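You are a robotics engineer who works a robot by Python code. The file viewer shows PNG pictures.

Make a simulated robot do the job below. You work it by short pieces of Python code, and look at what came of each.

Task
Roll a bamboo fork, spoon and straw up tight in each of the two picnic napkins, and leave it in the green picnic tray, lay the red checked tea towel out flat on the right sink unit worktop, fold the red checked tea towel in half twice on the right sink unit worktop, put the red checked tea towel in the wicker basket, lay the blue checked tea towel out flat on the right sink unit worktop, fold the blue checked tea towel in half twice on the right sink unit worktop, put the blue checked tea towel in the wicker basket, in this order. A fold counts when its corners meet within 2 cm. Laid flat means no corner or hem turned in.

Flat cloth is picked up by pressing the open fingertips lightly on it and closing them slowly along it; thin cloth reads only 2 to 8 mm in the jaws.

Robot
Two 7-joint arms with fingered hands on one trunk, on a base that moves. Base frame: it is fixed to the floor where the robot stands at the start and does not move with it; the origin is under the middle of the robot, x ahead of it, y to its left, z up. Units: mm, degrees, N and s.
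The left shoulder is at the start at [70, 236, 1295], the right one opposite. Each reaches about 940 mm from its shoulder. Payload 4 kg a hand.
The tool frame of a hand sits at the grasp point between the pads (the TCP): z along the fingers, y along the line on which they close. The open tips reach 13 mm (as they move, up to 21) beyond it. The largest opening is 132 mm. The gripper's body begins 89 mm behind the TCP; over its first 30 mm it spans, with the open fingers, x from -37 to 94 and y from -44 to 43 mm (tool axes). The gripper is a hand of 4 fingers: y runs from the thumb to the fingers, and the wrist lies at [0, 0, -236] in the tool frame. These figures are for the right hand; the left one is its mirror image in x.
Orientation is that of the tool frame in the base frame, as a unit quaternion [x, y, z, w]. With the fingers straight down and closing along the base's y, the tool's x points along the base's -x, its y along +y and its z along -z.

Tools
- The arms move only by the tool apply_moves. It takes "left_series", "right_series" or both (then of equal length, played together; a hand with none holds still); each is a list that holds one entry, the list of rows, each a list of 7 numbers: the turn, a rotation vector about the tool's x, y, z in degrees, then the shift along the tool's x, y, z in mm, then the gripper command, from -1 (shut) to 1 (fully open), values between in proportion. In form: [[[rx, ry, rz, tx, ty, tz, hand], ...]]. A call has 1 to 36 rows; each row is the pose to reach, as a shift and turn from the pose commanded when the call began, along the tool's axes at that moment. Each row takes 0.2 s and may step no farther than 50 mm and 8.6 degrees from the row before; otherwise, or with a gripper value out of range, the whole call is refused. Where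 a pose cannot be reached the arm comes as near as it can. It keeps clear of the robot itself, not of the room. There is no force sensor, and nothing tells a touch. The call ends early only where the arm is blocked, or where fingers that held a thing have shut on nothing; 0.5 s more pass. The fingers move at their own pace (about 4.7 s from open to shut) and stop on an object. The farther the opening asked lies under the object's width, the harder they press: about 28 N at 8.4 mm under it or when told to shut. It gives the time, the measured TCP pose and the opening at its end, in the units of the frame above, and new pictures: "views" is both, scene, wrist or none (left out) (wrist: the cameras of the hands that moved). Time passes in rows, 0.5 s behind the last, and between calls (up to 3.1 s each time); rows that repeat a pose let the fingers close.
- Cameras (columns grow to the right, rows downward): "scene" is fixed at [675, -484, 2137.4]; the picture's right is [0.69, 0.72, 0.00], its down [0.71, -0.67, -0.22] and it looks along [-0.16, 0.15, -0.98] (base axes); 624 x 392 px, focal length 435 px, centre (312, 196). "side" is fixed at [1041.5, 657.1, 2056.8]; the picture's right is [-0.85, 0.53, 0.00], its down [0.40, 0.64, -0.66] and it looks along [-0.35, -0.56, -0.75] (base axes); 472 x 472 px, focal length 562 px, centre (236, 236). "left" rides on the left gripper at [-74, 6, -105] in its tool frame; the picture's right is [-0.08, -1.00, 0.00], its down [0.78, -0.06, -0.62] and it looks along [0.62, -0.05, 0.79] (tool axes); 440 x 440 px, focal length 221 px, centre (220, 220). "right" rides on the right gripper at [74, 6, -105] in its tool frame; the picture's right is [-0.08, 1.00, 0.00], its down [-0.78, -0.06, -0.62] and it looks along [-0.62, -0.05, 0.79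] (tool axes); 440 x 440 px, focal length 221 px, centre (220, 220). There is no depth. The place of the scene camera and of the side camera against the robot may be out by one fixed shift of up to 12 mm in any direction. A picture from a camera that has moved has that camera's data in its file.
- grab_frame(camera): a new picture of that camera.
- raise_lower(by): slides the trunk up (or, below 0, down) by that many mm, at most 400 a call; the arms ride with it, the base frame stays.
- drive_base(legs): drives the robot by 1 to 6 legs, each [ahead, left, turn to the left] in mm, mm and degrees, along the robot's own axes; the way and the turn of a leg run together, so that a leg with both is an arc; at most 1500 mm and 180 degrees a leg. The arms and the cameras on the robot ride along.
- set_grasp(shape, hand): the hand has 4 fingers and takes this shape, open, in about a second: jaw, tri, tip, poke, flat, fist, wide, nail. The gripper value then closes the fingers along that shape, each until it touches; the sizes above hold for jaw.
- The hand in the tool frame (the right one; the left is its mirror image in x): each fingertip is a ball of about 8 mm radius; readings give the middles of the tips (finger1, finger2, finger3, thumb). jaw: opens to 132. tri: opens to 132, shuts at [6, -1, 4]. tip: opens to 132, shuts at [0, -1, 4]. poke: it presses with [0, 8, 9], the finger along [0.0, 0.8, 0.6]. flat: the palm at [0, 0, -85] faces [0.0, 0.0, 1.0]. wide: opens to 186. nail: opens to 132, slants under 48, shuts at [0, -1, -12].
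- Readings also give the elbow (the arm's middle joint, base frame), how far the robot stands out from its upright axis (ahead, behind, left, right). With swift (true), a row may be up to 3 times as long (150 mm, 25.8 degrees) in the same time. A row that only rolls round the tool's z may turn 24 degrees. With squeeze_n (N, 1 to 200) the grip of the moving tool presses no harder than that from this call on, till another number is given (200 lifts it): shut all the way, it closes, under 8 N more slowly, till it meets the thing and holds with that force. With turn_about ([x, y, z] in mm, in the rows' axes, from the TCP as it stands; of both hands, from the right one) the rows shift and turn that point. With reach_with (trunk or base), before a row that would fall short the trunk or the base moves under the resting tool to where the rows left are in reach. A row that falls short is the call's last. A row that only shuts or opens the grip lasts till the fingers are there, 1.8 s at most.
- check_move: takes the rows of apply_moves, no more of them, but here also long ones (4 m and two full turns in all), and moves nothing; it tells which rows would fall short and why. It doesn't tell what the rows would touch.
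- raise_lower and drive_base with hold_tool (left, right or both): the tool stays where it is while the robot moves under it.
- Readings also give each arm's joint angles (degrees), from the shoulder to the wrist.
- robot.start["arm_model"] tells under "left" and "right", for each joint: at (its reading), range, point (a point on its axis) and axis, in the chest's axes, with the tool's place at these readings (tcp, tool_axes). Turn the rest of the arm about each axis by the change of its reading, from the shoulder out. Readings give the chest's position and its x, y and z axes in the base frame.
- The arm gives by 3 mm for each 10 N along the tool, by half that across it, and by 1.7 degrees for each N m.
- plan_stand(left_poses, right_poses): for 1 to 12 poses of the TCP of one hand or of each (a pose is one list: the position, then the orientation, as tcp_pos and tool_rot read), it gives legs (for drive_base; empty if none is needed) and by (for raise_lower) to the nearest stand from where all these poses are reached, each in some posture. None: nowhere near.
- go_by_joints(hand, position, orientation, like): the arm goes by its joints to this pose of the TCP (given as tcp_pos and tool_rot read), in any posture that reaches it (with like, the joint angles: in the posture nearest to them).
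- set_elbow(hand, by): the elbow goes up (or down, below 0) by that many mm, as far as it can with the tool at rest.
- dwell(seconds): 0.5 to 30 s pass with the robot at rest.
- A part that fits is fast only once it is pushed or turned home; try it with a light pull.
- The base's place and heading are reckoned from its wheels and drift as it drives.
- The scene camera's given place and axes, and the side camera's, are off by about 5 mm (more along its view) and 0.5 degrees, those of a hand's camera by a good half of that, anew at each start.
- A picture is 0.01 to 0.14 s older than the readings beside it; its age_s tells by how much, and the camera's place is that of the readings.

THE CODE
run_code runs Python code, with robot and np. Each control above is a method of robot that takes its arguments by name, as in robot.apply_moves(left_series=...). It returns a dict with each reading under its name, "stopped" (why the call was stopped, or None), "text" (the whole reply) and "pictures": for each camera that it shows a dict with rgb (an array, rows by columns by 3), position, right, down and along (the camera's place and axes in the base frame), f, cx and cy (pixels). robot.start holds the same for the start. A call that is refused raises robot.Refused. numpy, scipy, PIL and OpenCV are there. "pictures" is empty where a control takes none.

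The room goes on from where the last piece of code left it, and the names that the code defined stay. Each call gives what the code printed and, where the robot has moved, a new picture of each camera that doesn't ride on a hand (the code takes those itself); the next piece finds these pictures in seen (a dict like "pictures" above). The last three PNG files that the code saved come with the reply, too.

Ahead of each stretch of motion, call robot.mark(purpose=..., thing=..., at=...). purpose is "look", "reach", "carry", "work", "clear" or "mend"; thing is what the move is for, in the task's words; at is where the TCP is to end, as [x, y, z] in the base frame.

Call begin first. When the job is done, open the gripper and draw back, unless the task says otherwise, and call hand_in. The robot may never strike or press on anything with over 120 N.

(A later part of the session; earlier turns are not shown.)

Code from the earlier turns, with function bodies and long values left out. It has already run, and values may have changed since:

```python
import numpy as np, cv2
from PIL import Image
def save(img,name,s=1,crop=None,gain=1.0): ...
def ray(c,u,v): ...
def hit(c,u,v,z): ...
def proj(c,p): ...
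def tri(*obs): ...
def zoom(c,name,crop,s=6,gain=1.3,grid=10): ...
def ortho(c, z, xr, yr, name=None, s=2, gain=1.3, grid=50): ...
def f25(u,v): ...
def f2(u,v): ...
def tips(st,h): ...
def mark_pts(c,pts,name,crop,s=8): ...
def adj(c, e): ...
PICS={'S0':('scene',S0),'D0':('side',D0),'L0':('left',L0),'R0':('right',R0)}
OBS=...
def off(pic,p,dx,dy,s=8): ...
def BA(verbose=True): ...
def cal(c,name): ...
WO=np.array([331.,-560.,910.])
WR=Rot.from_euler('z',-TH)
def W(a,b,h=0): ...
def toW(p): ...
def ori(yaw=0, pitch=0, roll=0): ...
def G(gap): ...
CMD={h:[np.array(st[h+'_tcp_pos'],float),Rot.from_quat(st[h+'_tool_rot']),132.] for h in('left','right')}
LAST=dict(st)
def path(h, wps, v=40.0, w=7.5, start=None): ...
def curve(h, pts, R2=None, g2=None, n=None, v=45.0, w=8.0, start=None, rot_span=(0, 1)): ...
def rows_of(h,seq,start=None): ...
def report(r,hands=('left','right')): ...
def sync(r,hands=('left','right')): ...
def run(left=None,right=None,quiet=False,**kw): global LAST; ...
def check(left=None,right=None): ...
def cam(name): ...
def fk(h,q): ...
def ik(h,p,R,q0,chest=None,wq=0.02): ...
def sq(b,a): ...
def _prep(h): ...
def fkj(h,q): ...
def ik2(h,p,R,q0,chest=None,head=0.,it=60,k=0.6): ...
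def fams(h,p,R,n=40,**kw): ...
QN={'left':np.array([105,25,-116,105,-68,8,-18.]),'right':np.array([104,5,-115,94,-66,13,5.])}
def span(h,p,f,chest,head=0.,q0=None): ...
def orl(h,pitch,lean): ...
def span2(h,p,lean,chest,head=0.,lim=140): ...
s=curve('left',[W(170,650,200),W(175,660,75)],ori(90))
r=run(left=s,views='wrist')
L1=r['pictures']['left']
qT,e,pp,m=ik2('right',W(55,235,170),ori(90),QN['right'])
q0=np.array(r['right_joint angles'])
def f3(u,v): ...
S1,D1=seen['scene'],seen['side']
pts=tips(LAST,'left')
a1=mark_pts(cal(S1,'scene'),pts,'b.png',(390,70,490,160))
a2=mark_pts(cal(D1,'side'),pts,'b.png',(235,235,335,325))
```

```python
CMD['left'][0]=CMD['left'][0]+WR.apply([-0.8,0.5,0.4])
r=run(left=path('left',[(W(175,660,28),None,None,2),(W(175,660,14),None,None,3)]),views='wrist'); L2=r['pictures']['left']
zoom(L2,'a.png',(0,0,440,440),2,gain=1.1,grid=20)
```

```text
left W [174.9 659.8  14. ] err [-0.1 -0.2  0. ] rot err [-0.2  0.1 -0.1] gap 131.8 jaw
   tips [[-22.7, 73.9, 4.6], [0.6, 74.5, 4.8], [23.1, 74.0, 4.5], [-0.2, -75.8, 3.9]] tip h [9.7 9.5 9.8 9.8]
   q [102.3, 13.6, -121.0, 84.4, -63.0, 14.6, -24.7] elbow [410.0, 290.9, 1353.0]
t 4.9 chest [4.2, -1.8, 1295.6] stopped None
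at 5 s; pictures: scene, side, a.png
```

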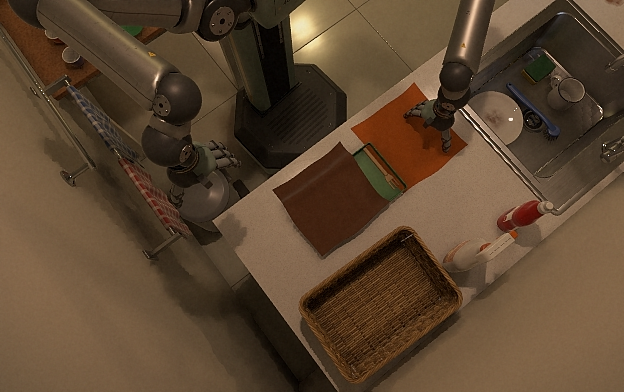

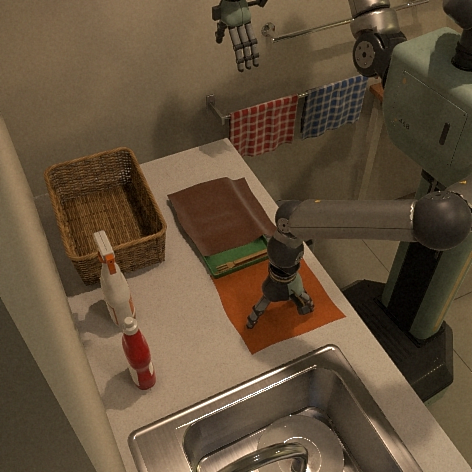

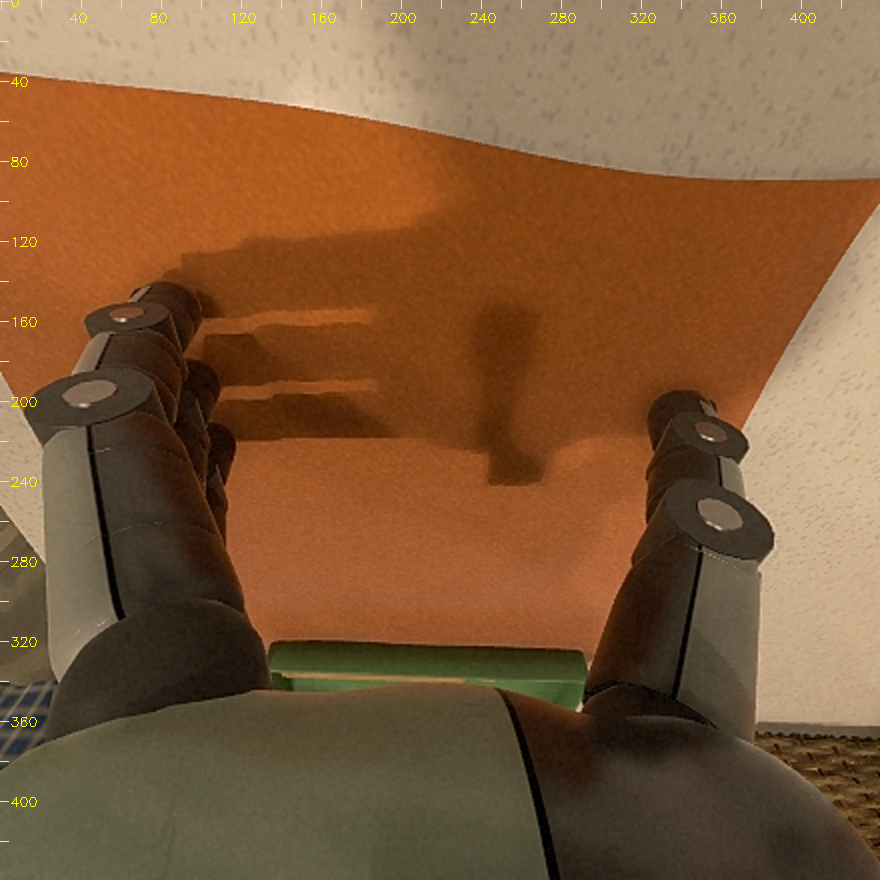

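```python
def orthoW(c,h,ar,br,name=None,s=2,gain=1.3,grid=25,raw=False):
    A,B=np.meshgrid(np.arange(ar[1],ar[0],-1/s),np.arange(br[1],br[0],-1/s),indexing='ij')
    Pw=np.stack([A,B,np.full_like(A,h)],-1)@WR.as_matrix().T+WO
    q=Pw-c['position']; w=q@c['along']
    u=(c['cx']+c['f']*(q@c['right'])/w).astype(np.float32); v=(c['cy']+c['f']*(q@c['down'])/w).astype(np.float32); u[w<=0]=-10
    a=cv2.remap(c['rgb'],u,v,cv2.INTER_CUBIC)
    if raw: return a
    a=np.ascontiguousarray(np.clip(255*(a/255.0*gain)**0.8,0,255).astype(np.uint8))
    if grid:
        b=a.copy(); al=range(-(-ar[0]//grid)*grid,ar[1],grid); bl=range(-(-br[0]//grid)*grid,br[1],grid)
        for x in al: r_=int((ar[1]-x)*s); cv2.line(b,(0,r_),(a.shape[1],r_),(0,255,255),1)
        for y in bl: c_=int((br[1]-y)*s); cv2.line(b,(c_,0),(c_,a.shape[0]),(0,255,255),1)
        a=cv2.addWeighted(a,.75,b,.25,0)
        for x in al: cv2.putText(a,str(x),(2,int((ar[1]-x)*s)-2),0,.42,(255,255,0),1)
        for y in bl: cv2.putText(a,str(y),(int((br[1]-y)*s)+2,12),0,.42,(255,255,0),1)
    if name: Image.fromarray(a).save(name)
    return a
def hp(a):
    g=a.astype(np.float32).mean(2); return cv2.GaussianBlur(g,(0,0),1)-cv2.GaussianBlur(g,(0,0),5)
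def plane(c1,c2,ar,br,hs):
    out=[]
    for h in hs:
        x=hp(orthoW(c1,h,ar,br,raw=True))[8:-8,8:-8]; y=hp(orthoW(c2,h,ar,br,raw=True))[8:-8,8:-8]
        out.append((x*y).sum()/np.sqrt((x*x).sum()*(y*y).sum()))
    i=int(np.argmax(out)); return hs[i],round(float(out[i]),2)
for nm,f in(('raw',lambda c:c),('cal',lambda c:cal(c,'left'))):
    print(nm,plane(f(L1),f(L2),(185,270),(738,762),np.arange(-15,12,.5)),plane(f(L1),f(L2),(285,330),(580,670),np.arange(-15,12,.5)),plane(f(L1),f(L2),(90,170),(738,762),np.arange(-15,12,.5)))
zoom(L2,'a.png',(40,100,200,260),7,gain=2.2)
```

```text
raw (np.float64(-11.0), 0.0) (np.float64(-8.0), 0.09) (np.float64(-2.0), -0.03)
cal (np.float64(-15.0), 0.03) (np.float64(-1.0), 0.07) (np.float64(2.5), -0.03)
at 5 s; pictures: a.png
```

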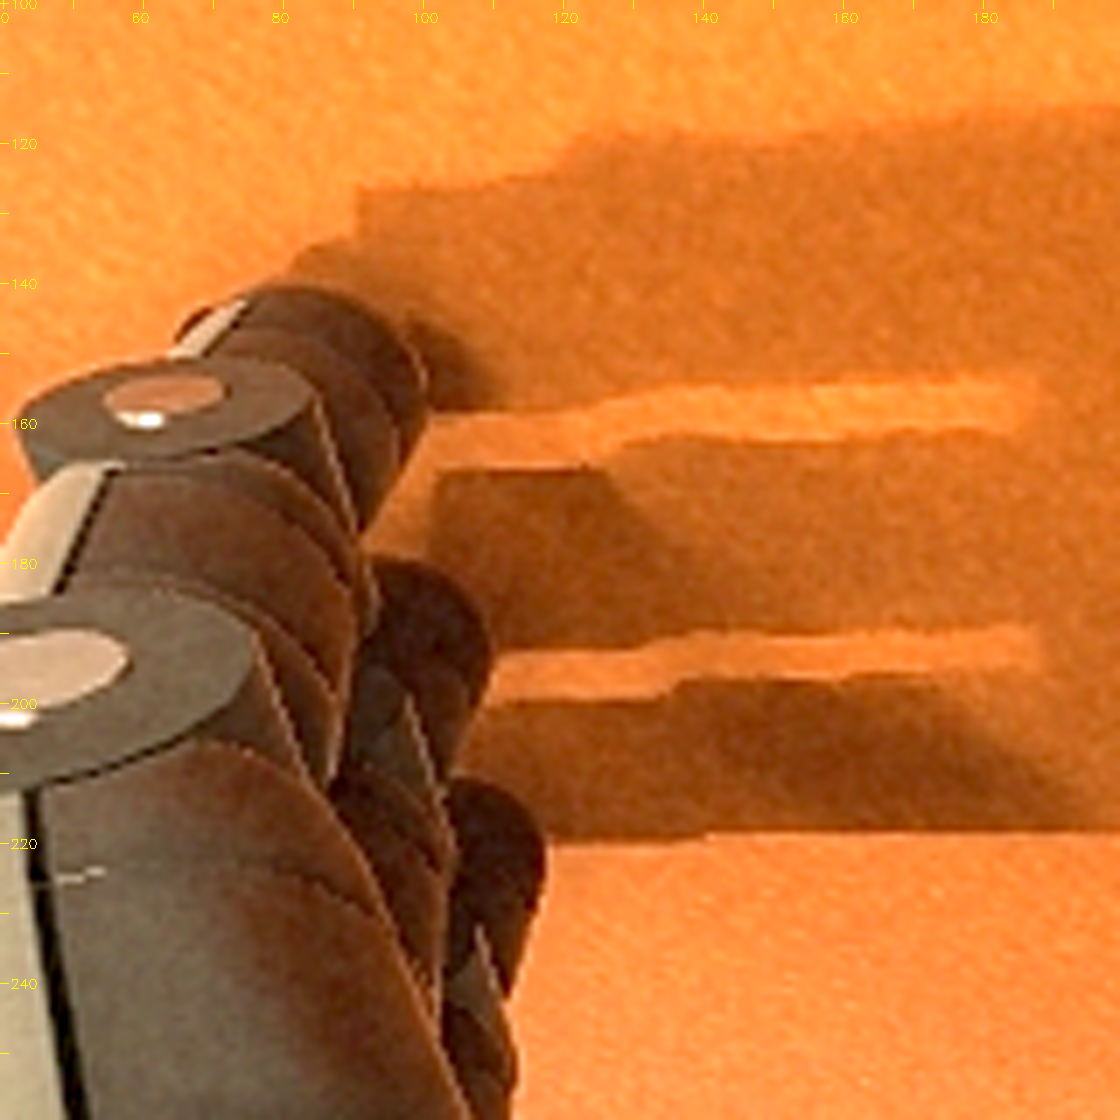

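```python
def plane(c1,c2,regs,hs):
    res=[]
    for h in hs:
        row=[]
        for ar,br in regs:
            x=hp(orthoW(c1,h,(ar[0]-5,ar[1]+5),(br[0]-5,br[1]+5),raw=True)); y=hp(orthoW(c2,h,ar,br,raw=True))
            m=cv2.matchTemplate(x,y[4:-4,4:-4],cv2.TM_CCOEFF_NORMED); i=np.unravel_index(m.argmax(),m.shape)
            row.append((round(float(m.max()),2),(i[0]-14)/2,(i[1]-14)/2))
        print(h,[tuple(map(float,x)) for x in row])
plane(cal(L1,'left'),cal(L2,'left'),[((200,270),(742,762)),((295,335),(580,660)),((100,160),(742,758))],np.arange(-10,7,2.))
a=orthoW(cal(L1,'left'),0,(40,360),(540,780),s=3);b=orthoW(cal(L2,'left'),0,(40,360),(540,780),s=3)
Image.fromarray(np.hstack([a,b])).save('a.png')
```

```text
-10.0 [(0.59, 7.0, -7.0), (0.13, -1.0, 0.0), (0.74, 7.0, -7.0)]
-8.0 [(0.56, 7.0, -7.0), (0.12, -1.0, 0.5), (0.74, 7.0, -7.0)]
-6.0 [(0.54, 7.0, -7.0), (0.12, 1.5, -1.5), (0.73, 7.0, -7.0)]
-4.0 [(0.52, 7.0, -7.0), (0.11, -5.0, 4.0), (0.73, 7.0, -7.0)]
-2.0 [(0.5, 7.0, -7.0), (0.1, -6.0, 5.0), (0.73, 7.0, -7.0)]
0.0 [(0.5, 7.0, -7.0), (0.11, -0.5, 0.5), (0.72, 7.0, -7.0)]
2.0 [(0.49, 7.0, -7.0), (0.11, -1.5, 1.0), (0.72, 7.0, -7.0)]
4.0 [(0.49, 7.0, -7.0), (0.11, -2.0, 1.5), (0.71, 7.0, -7.0)]
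6.0 [(0.48, 7.0, -7.0), (0.1, -3.0, 2.5), (0.72, 7.0, -7.0)]
at 5 s; pictures: a.png
```

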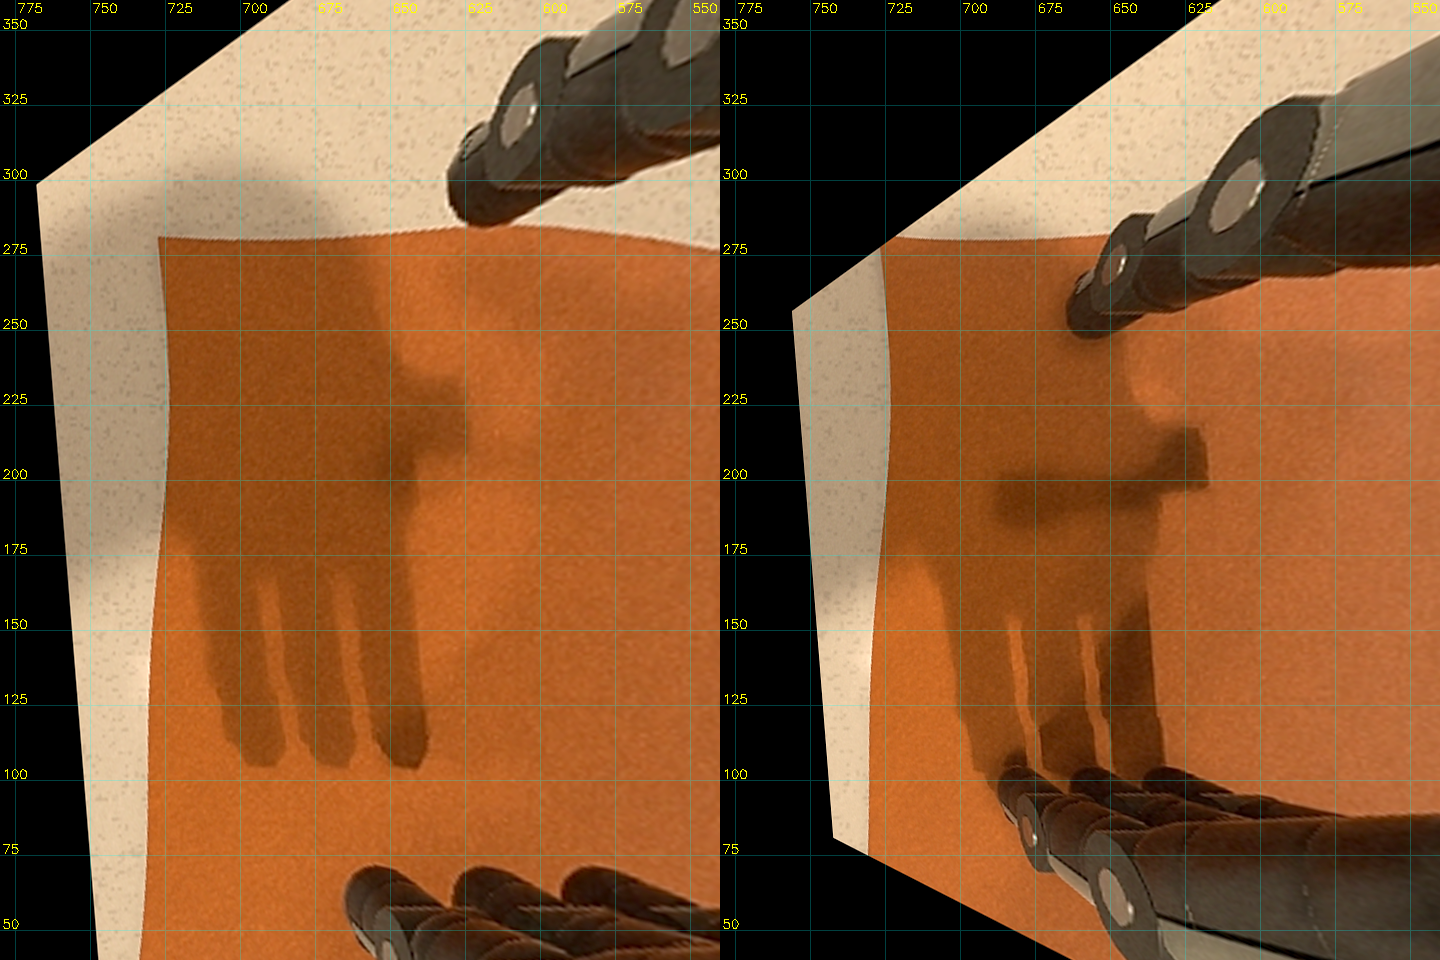

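```python
r=run(left=path('left',[(W(175,660,10),None,None,2)]),views='wrist'); L3=r['pictures']['left']
zoom(L3,'a.png',(0,0,440,440),2,gain=1.1,grid=20)
```

```text
left W [174.5 660.1  10.9] err [-0.5  0.1  0.9] rot err [-0.2  0.1 -0.1] gap 132.0 jaw
   tips [[-22.7, 73.9, 4.6], [0.6, 74.5, 4.8], [23.1, 74.0, 4.5], [-0.2, -75.8, 3.9]] tip h [6.6 6.4 6.7 6.7]
   q [101.9, 13.5, -121.1, 84.2, -62.8, 14.4, -24.8] elbow [409.9, 291.0, 1351.0]
t 5.7 chest [3.8, -1.8, 1295.6] stopped None
at 6 s; pictures: scene, side, a.png
```

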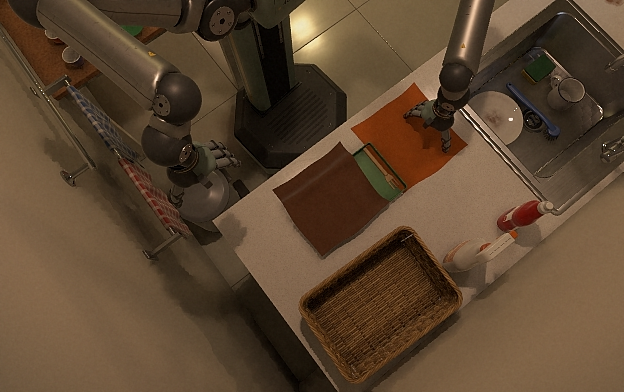

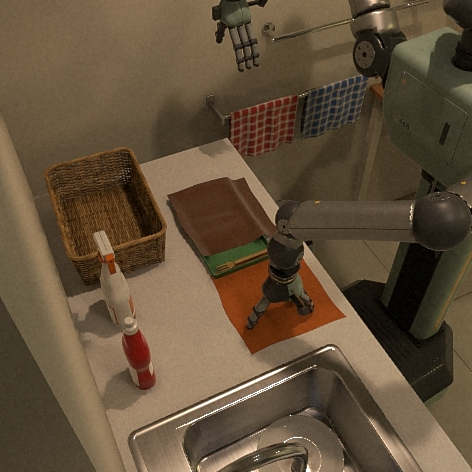

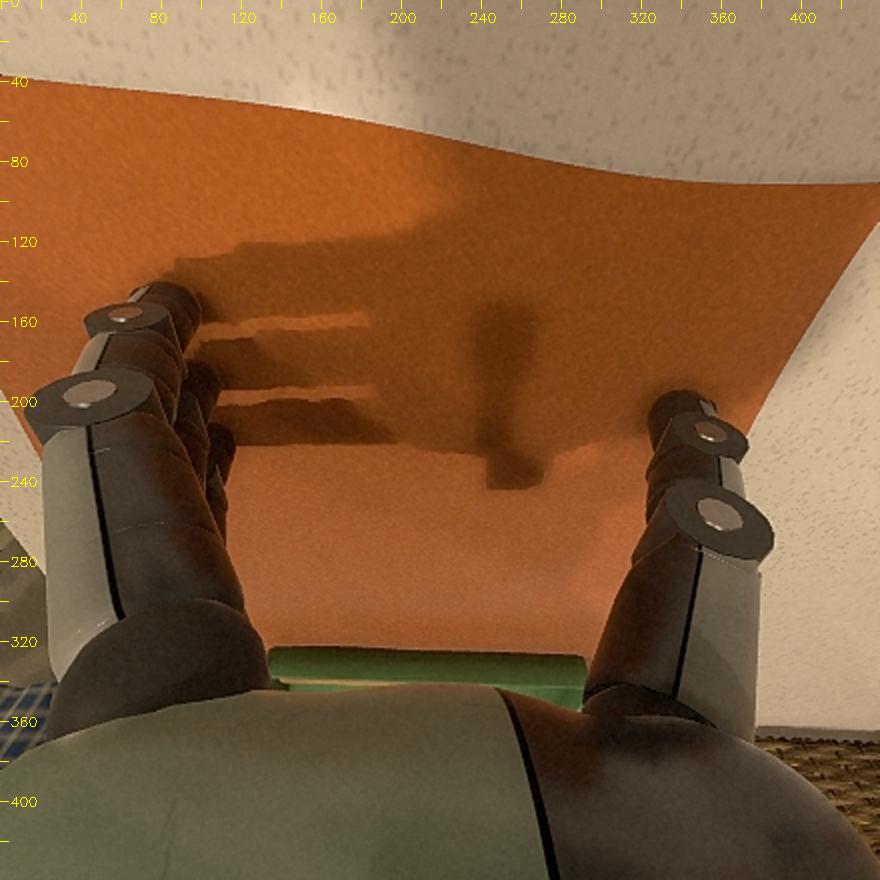

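```python
robot.mark(purpose='work',thing='orange picnic napkin',at=W(175,690,9).tolist())
r=run(left=path('left',[(W(175,661,8.5),None,None,1),(W(175,674,8.5),None,None,4)]),views='wrist'); L4=r['pictures']['left']
def views(ar=(0,420),br=(150,800),h=0,s=2,name='a.png',name2='b.png'):
    S=cal(cam('scene'),'scene'); D=cal(cam('side'),'side')
    orthoW(S,h,ar,br,name,s=s,gain=1.5,grid=50); orthoW(D,h,ar,br,name2,s=s,gain=1.2,grid=50); return S,D
S,D=views()
zoom(L4,'c.png',(0,0,440,440),2,gain=1.1,grid=20)
```

```text
left W [175.1 673.7  10.9] err [ 0.1 -0.3  2.4] rot err [-0.3  0.2 -0.1] gap 132.0 jaw
   tips [[-22.7, 73.9, 4.6], [0.6, 74.5, 4.8], [23.1, 74.0, 4.5], [-0.3, -75.9, 2.9]] tip h [6.6 6.5 6.9 7.6]
   q [102.1, 15.2, -121.6, 84.7, -62.5, 14.4, -26.1] elbow [407.9, 301.1, 1352.0]
t 7.2 chest [3.4, -2.2, 1295.7] stopped None
at 7 s; pictures: scene, side, a.png, b.png, c.png
```

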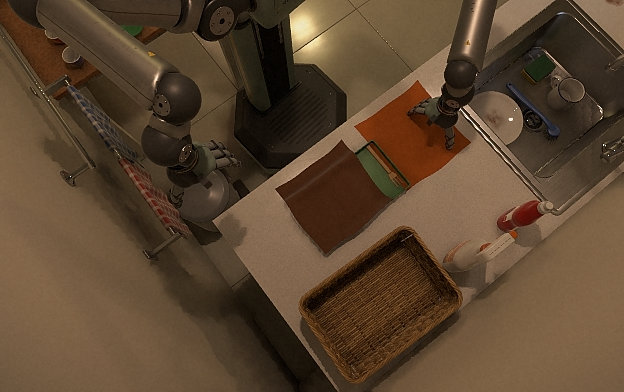

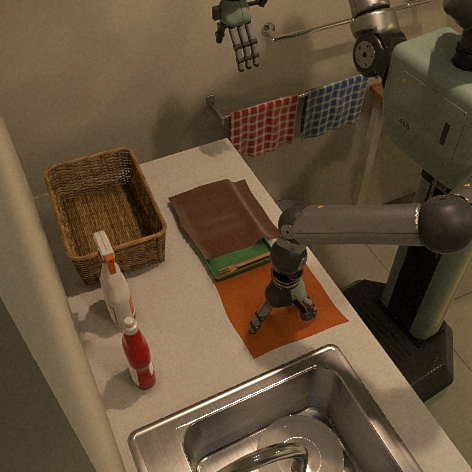

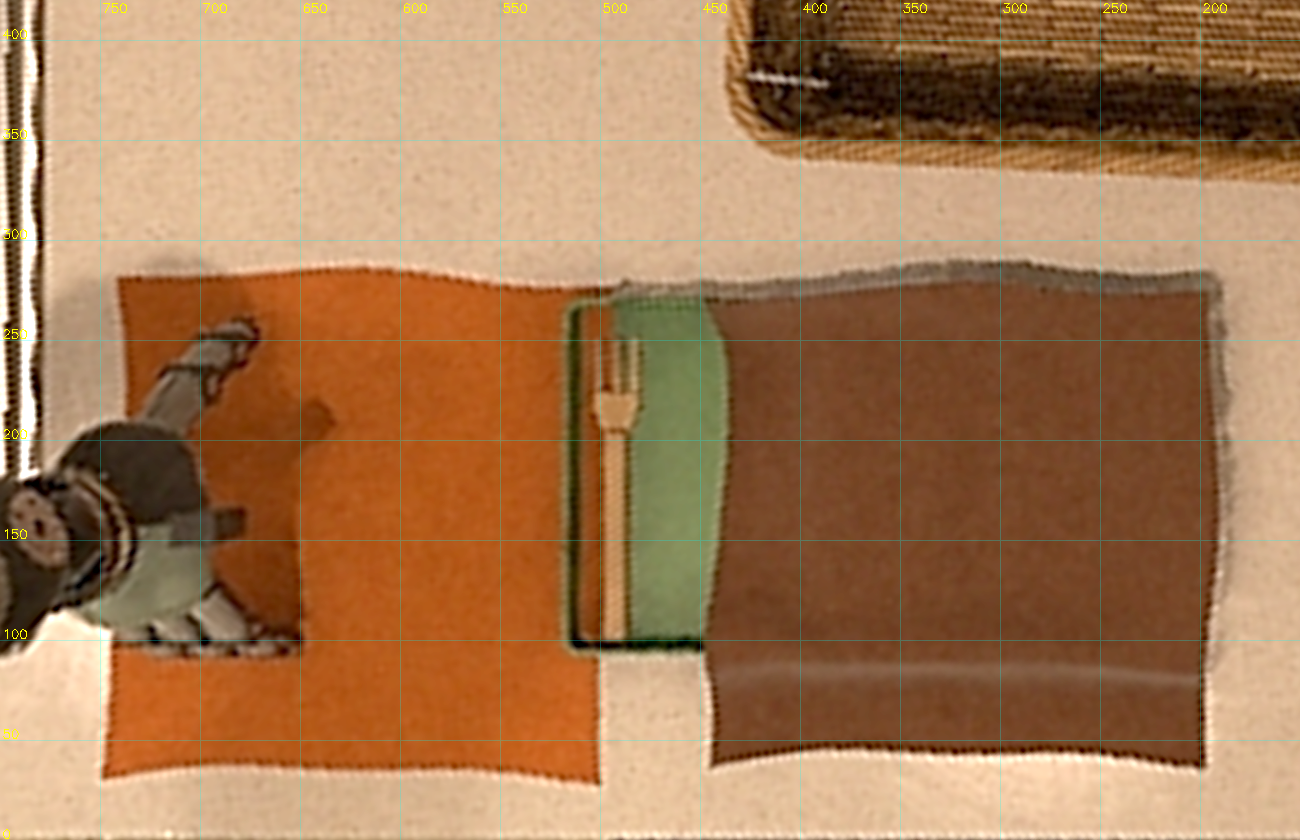

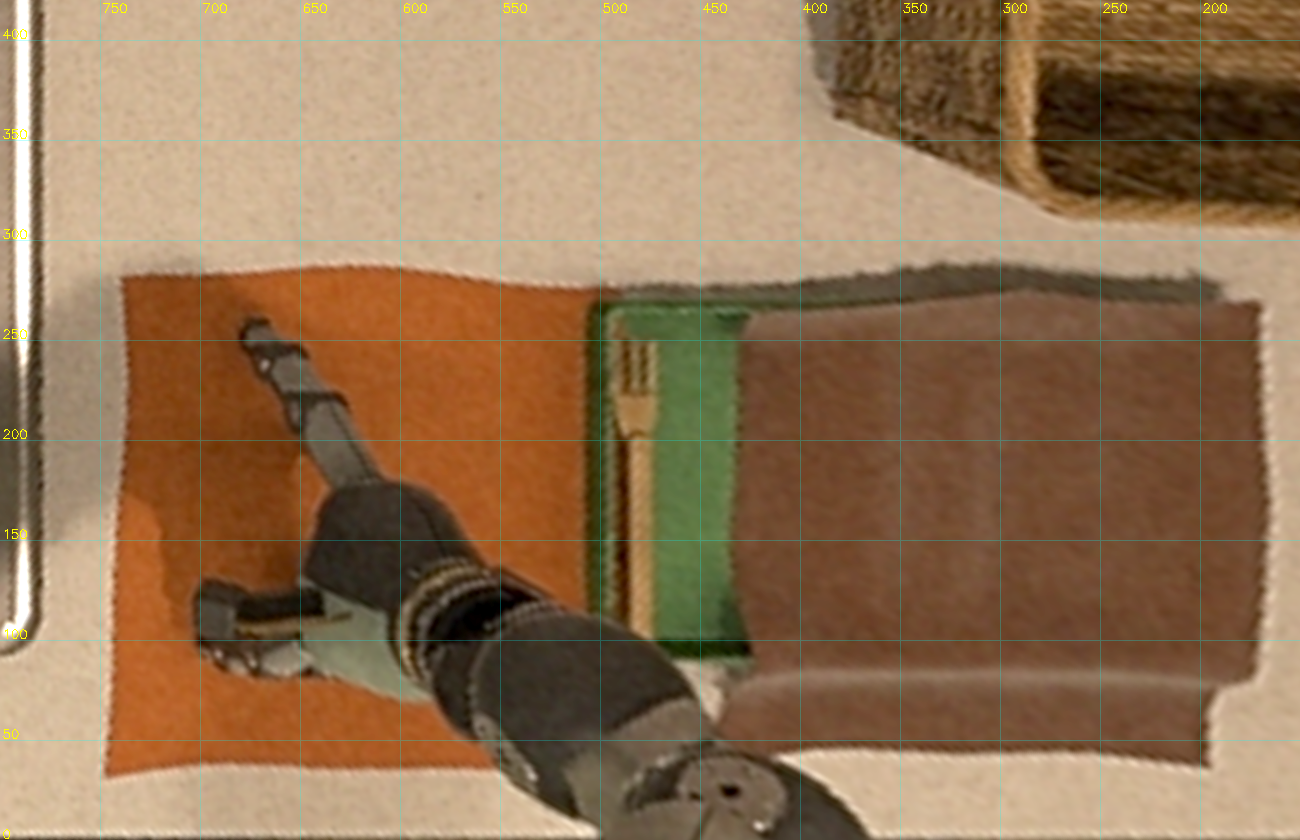

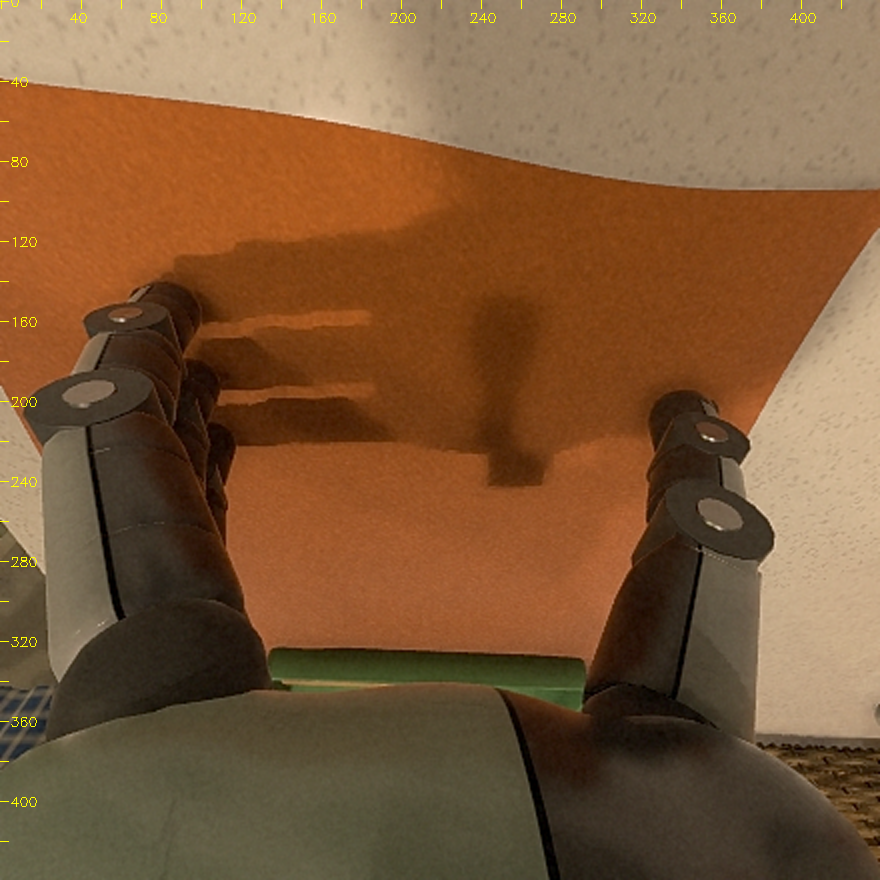

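```python
pT,RT=W(185,538,140),ori(79,0,-8)
qT,e,pp,m=ik2('right',pT,RT,QN['right']); print(qT.round(),e,m,pp[3].round())
q0=np.array(LAST['right_joint angles'])
for t in np.linspace(0,1,9):
    a,b,P_,J=fkj('right',q0+(qT-q0)*t); print(toW(a+r['chest position']).round(),toW(P_[3]+r['chest position']).round(),b[:,2].round(2))
robot.mark(purpose='reach',thing='green picnic tray',at=W(185,536,22).tolist())
r=robot.go_by_joints(hand='right',position=pT.tolist(),orientation=RT.as_quat().tolist(),like=qT.tolist()); LAST=r
CMD['right']=[pT,RT,132.]; report(r)
R1=cam('right'); zoom(R1,'c.png',(0,0,440,440),3,gain=1.1,grid=20)
```

```text
[ 112.   17. -113.   89.  -66.   24.    0.] 1.3282795132532712e-13 18.39894762733681 [ 389. -311. 1416.]
[  7.  70. 349.] [-290.   54.  637.] [ 0.01 -0.   -1.  ]
[ 15.  54. 288.] [-306.   -8.  556.] [ 0.11  0.24 -0.96]
[ 44.  85. 221.] [-286.  -42.  469.] [ 0.16  0.46 -0.87]
[ 85. 159. 169.] [-233.  -47.  396.] [ 0.14  0.62 -0.77]
[123. 260. 140.] [-157.  -23.  353.] [ 0.05  0.7  -0.71]
[144. 366. 132.] [-77.  25. 347.] [-0.07  0.7  -0.71]
[152. 457. 131.] [-10.  91. 378.] [-0.15  0.59 -0.79]
[159. 515. 131.] [ 29. 170. 436.] [-0.13  0.4  -0.91]
[185. 538. 140.] [ 33. 254. 506.] [ 0.01  0.14 -0.99]
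left W [174.7 674.6  10.7] err [-0.3  0.6  2.2] rot err [-0.4  0.1 -0.1] gap 131.1 jaw
   tips [[-22.7, 73.9, 4.6], [0.6, 74.5, 4.8], [23.1, 74.0, 4.5], [-0.3, -75.9, 2.9]] tip h [6.6 6.4 6.8 7.3]
   q [102.3, 15.2, -121.4, 85.1, -62.8, 14.4, -25.7] elbow [407.9, 301.1, 1352.0]
right W [184.6 537.6 139.5] err [-0.4 -0.4 -0.5] rot err [-0.1  0.2 -0.1] gap 132.0 jaw
   tips [[22.3, 74.1, 4.8], [0.1, 74.4, 4.8], [-22.3, 73.8, 4.8], [-0.5, -75.1, 4.2]] tip h [133.9 136.8 139.8 133.3]
   q [111.8, 18.0, -111.1, 89.7, -67.8, 22.4, 0.0] elbow [388.9, -314.9, 1410.1]
t 13.4 chest [5.0, -0.2, 1294.3] stopped None
at 13 s; pictures: scene, side, c.png
```

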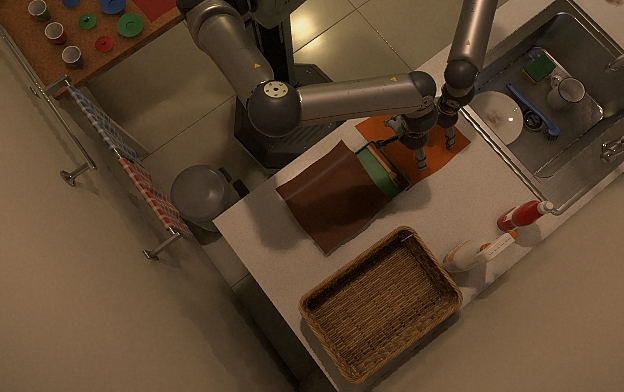

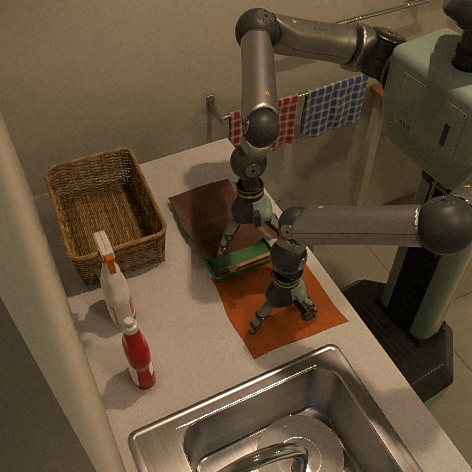

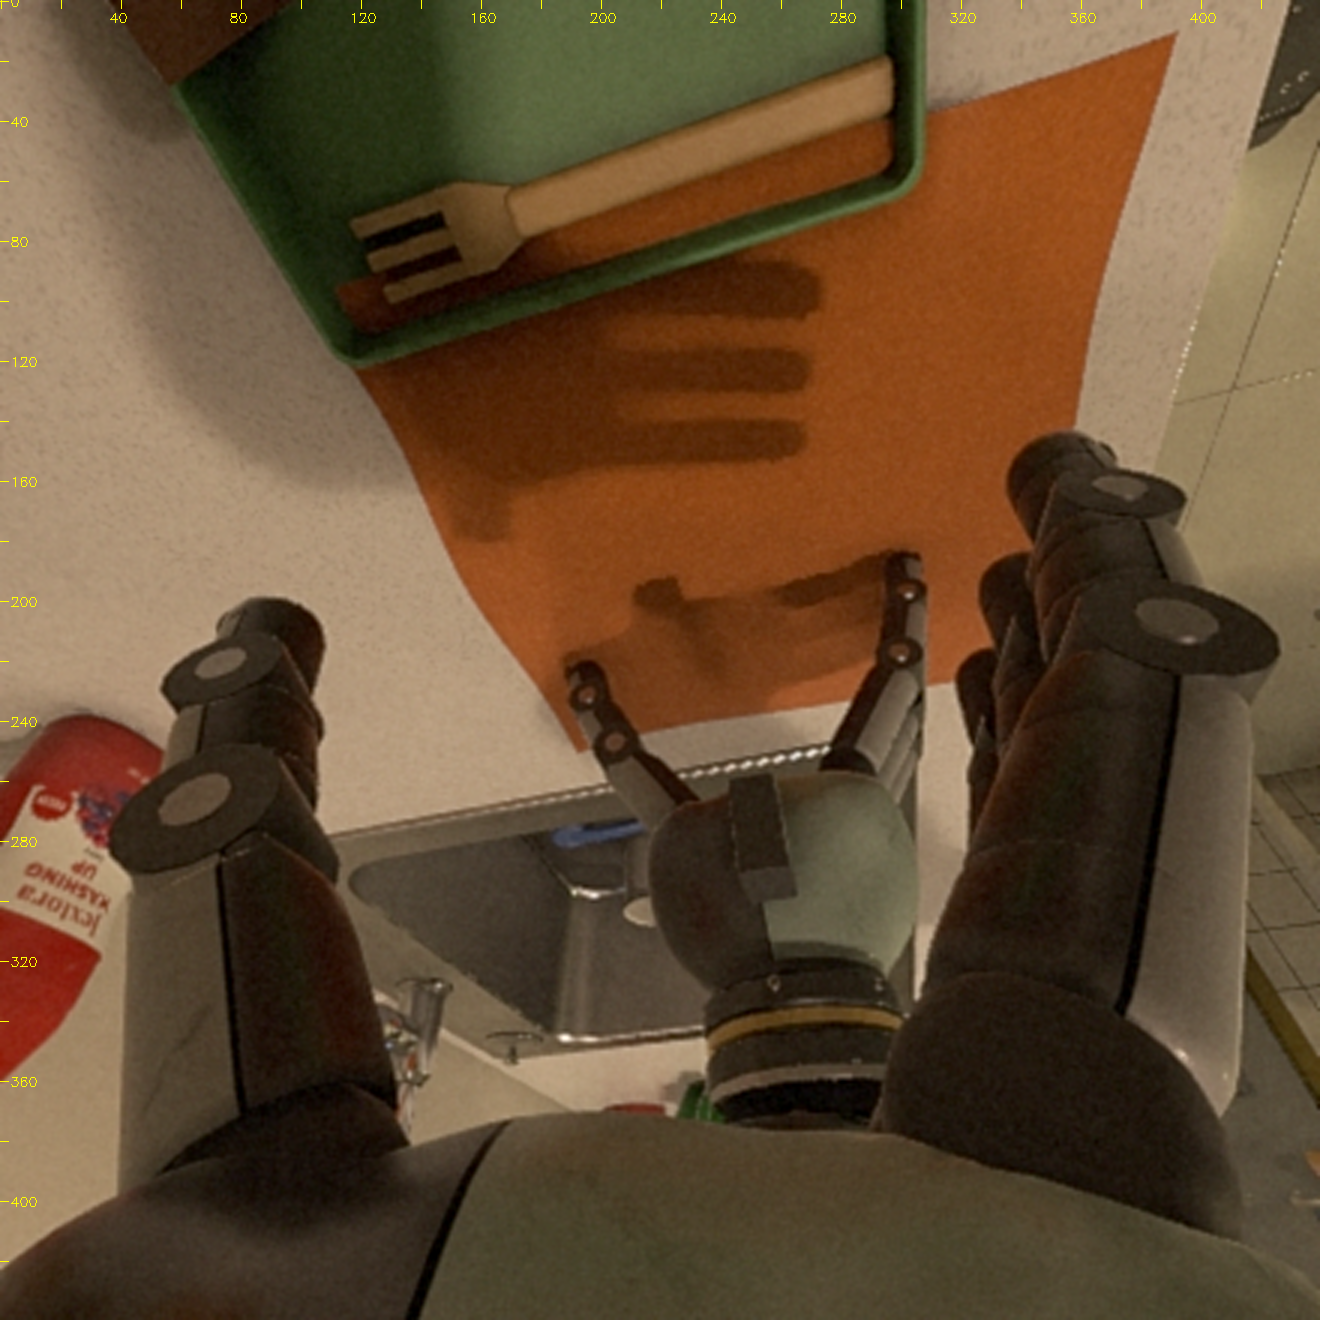

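```python
Rc=cal(R1,'right')
def hw(c,u,v,h): return toW(hit(c,u,v,910+h)).round(1)
for n,p,h in [('rim far-left',(352,366),18),('rim near-left',(915,195),18),('napkin nr',(1178,32),-2),('napkin fl',(578,752),-2),('fork end',(893,57),5),('fork end2',(893,115),5),('neck',(505,188),5),('neck2',(522,237),5),('tine1',(350,219),4),('tine3',(392,304),4)]:
    print(n,hw(Rc,*f3(*p),h))
r=run(right=path('right',[(W(183,538,50),None,100,4),(W(183,538,28),None,100,3)]),views='wrist'); R2=r['pictures']['right']
zoom(R2,'c.png',(0,0,440,440),2,gain=1.3,grid=20)
print(toW(tips(r,'right')).round(1))
```

```text
rim far-left [271.9 510.9  18. ]
rim near-left [ 97.8 513.5  18. ]
napkin nr [ 23.6 500.9  -2. ]
napkin fl [286.6 749.9  -2. ]
fork end [ 99.5 484.4   5. ]
fork end2 [ 99.8 496.5   5. ]
neck [208.1 482.9   5. ]
neck2 [208.4 495.4   5. ]
tine1 [254.9 477.6   4. ]
tine3 [255.7 501.3   4. ]
right W [182.  538.1  27.7] err [-1.   0.1 -0.3] rot err [-0.2 -0.  -0.1] gap 100.1 jaw
   tips [[23.2, 56.9, 4.2], [0.2, 56.9, 4.6], [-23.2, 57.2, 5.5], [0.6, -58.5, 3.8]] tip h [22.1 24.8 27.1 22.1]
   q [100.6, 17.1, -114.7, 87.7, -60.9, 12.6, -1.2] elbow [406.9, -309.9, 1344.0]
t 15.3 chest [5.1, -0.1, 1294.3] stopped None
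[[121.7 526.8  22.1]
 [126.1 549.2  24.8]
 [130.2 572.1  27.1]
 [239.3 527.2  22.1]]
at 15 s; pictures: scene, side, c.png
```

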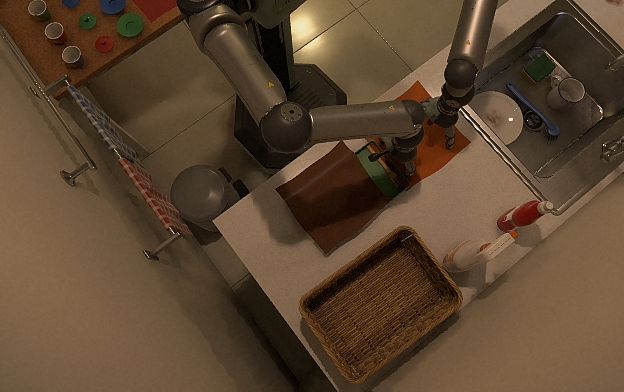

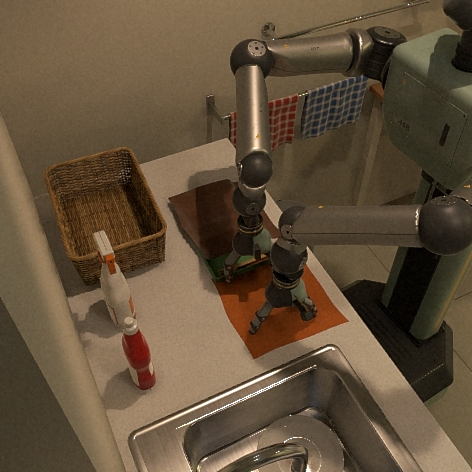

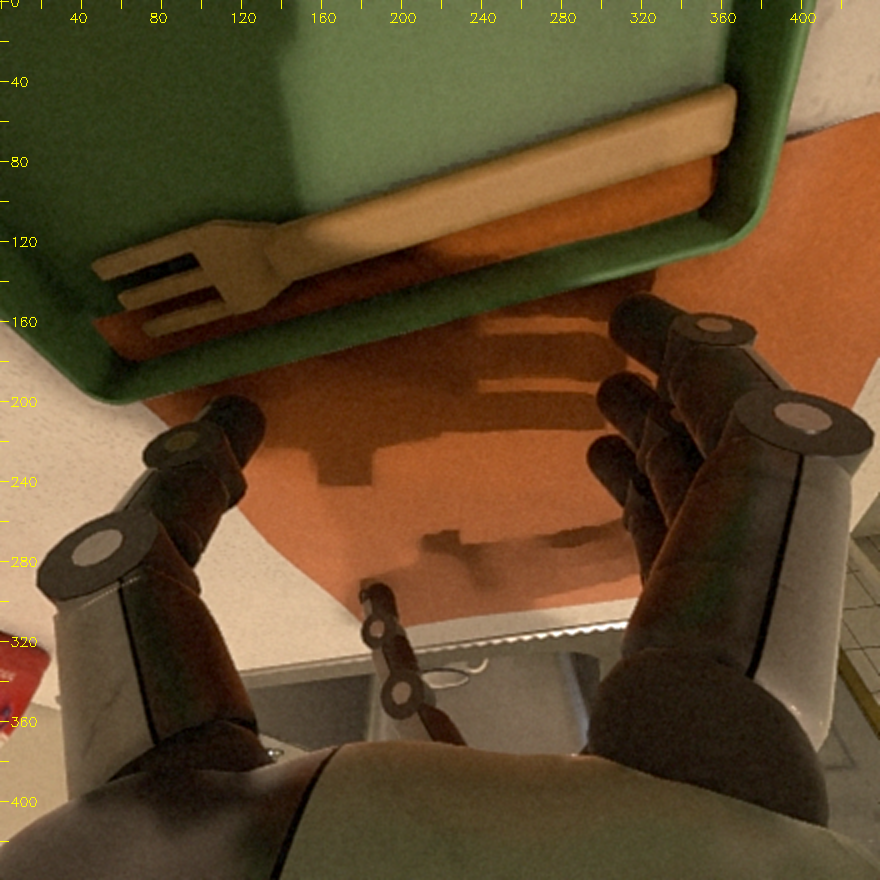

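```python
robot.mark(purpose='work',thing='green picnic tray',at=W(184,490,18).tolist())
r=run(right=path('right',[(W(185,537,18),None,None,2),(W(185,512,18),None,None,6)]),views='wrist'); R3=r['pictures']['right']
zoom(R3,'c.png',(0,0,440,440),2,gain=1.3,grid=20)
S,D=views()
report(r,['left'])
```

```text
right W [183.9 514.2  18.8] err [-1.1  2.2  0.8] rot err [-0.2 -0.  -0.1] gap 99.0 jaw
   tips [[23.3, 57.4, 5.1], [0.2, 56.9, 4.6], [-23.2, 57.2, 5.5], [0.4, -58.8, 3.4]] tip h [12.3 15.9 18.2 13.6]
   q [100.7, 20.0, -116.8, 89.4, -58.9, 12.3, -2.7] elbow [403.0, -328.0, 1344.0]
t 17.4 chest [4.9, 0.0, 1295.3] stopped None
left W [174.7 673.7  11.2] err [-0.3 -0.3  2.7] rot err [-0.2  0.3 -0.1] gap 131.3 jaw
   tips [[-23.2, 73.9, 5.6], [0.6, 74.5, 4.8], [23.1, 74.0, 4.5], [-0.8, -75.8, 4.2]] tip h [5.8 6.7 7.1 6.7]
   q [102.3, 15.2, -121.4, 85.2, -62.7, 14.1, -25.6] elbow [408.1, 301.0, 1352.0]
t 17.4 chest [4.9, 0.0, 1295.3] stopped None
at 17 s; pictures: scene, side, c.png, a.png, b.png
```

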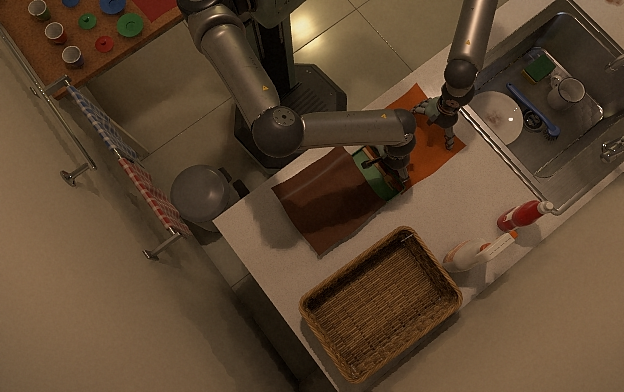

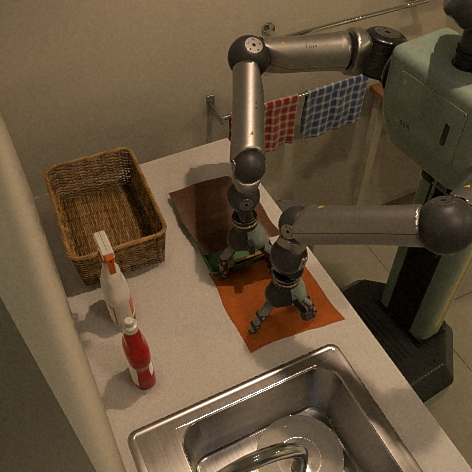

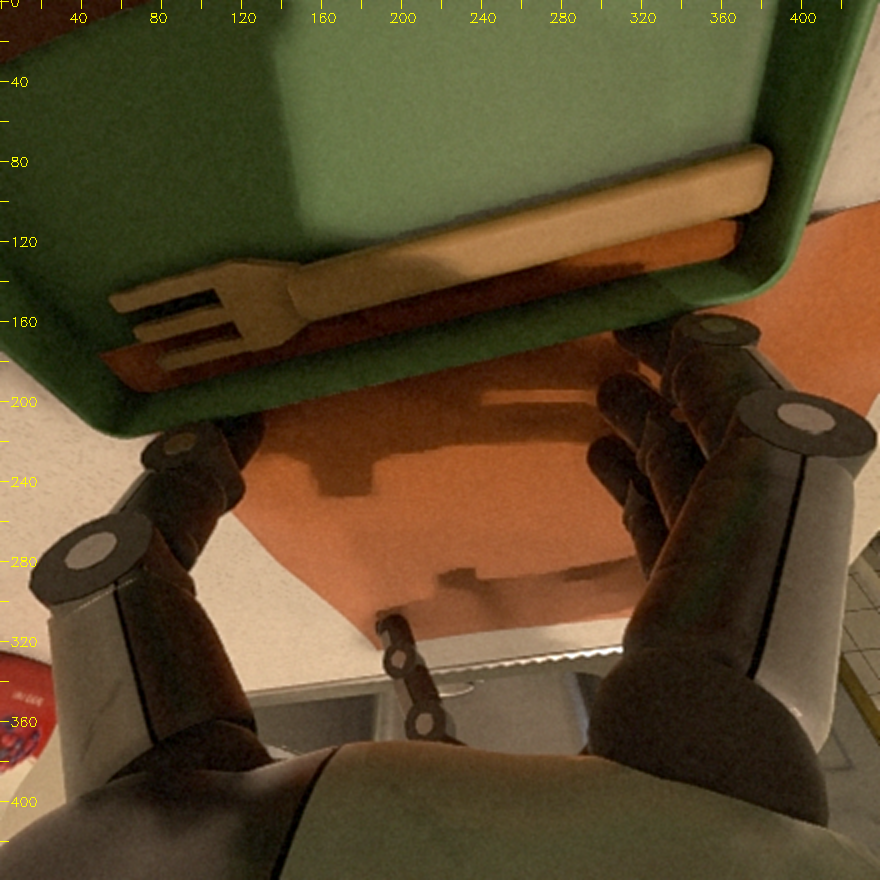

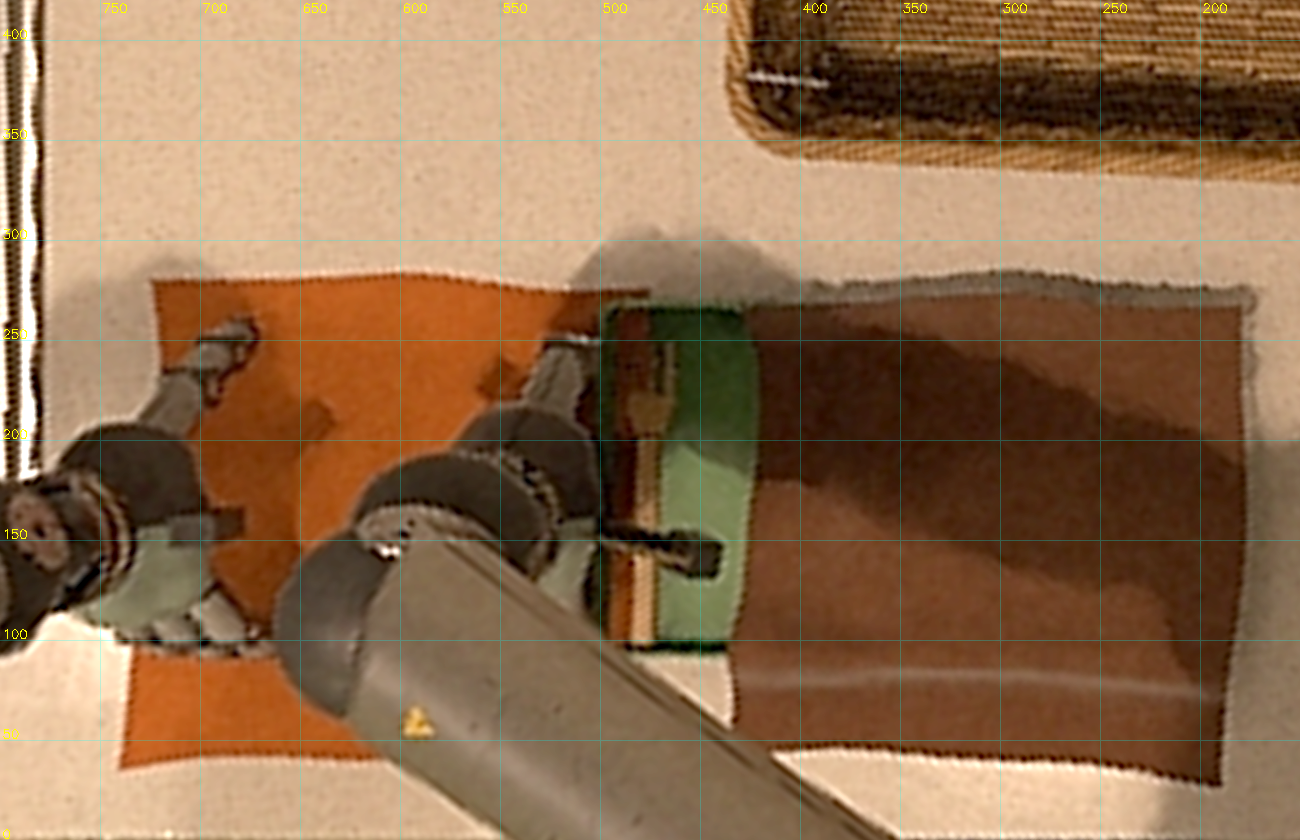

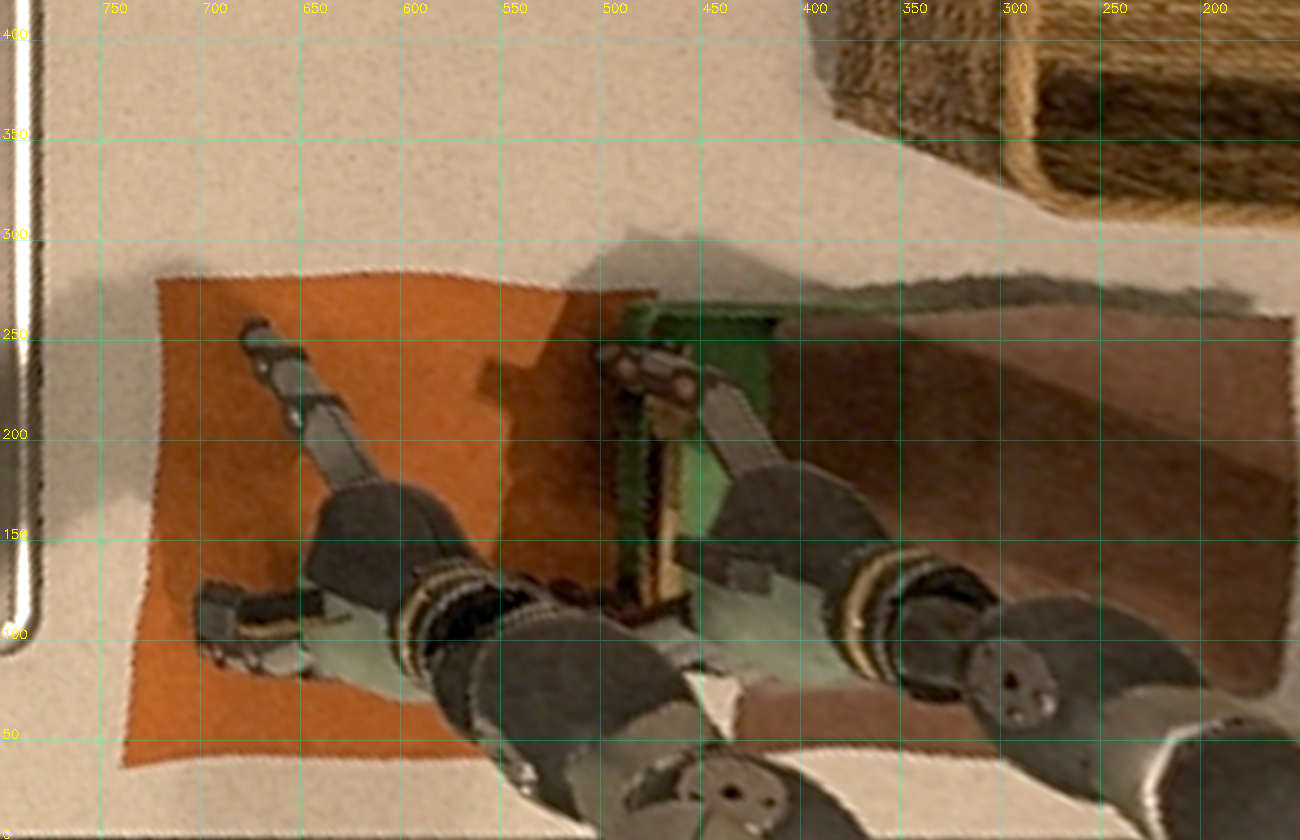

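```python
r=run(left=path('left',[(W(175,674,3),None,None,2),(None,None,None,5)]),right=path('right',[(None,None,None,2),(W(185,499,19),None,None,5)]),views='wrist'); R4=r['pictures']['right']; L5=r['pictures']['left']
zoom(R4,'c.png',(0,0,440,440),2,gain=1.3,grid=20);zoom(L5,'d.png',(0,0,440,440),2,gain=1.3,grid=20)
Image.fromarray(np.hstack([np.array(Image.open('c.png')),np.array(Image.open('d.png'))])).save('c.png')
S,D=views()
```

```text
left W [175.4 671.6  10.1] err [ 0.4 -2.4  7.1] rot err [-0.5  0.6 -0.2] gap 130.9 jaw
   tips [[-22.7, 74.1, 4.6], [-0.1, 75.7, 5.4], [23.3, 74.7, 4.5], [-0.6, -75.8, 3.3]] tip h [6.  5.4 6.5 6.1]
   q [101.9, 14.9, -121.3, 84.3, -62.6, 14.7, -25.8] elbow [409.0, 299.1, 1350.0]
right W [184.  504.   19.8] err [-1.   5.   0.8] rot err [-0.1 -0.4  0.1] gap 99.2 jaw
   tips [[23.6, 58.9, 5.1], [0.2, 56.9, 4.6], [-23.2, 57.2, 5.5], [0.3, -59.7, 4.3]] tip h [13.1 16.8 19.3 13.8]
   q [100.9, 21.8, -117.0, 90.6, -58.7, 11.8, -3.1] elbow [400.1, -338.1, 1345.0]
t 19.4 chest [4.5, 0.2, 1295.3] stopped None
at 19 s; pictures: scene, side, c.png, a.png, b.png
```

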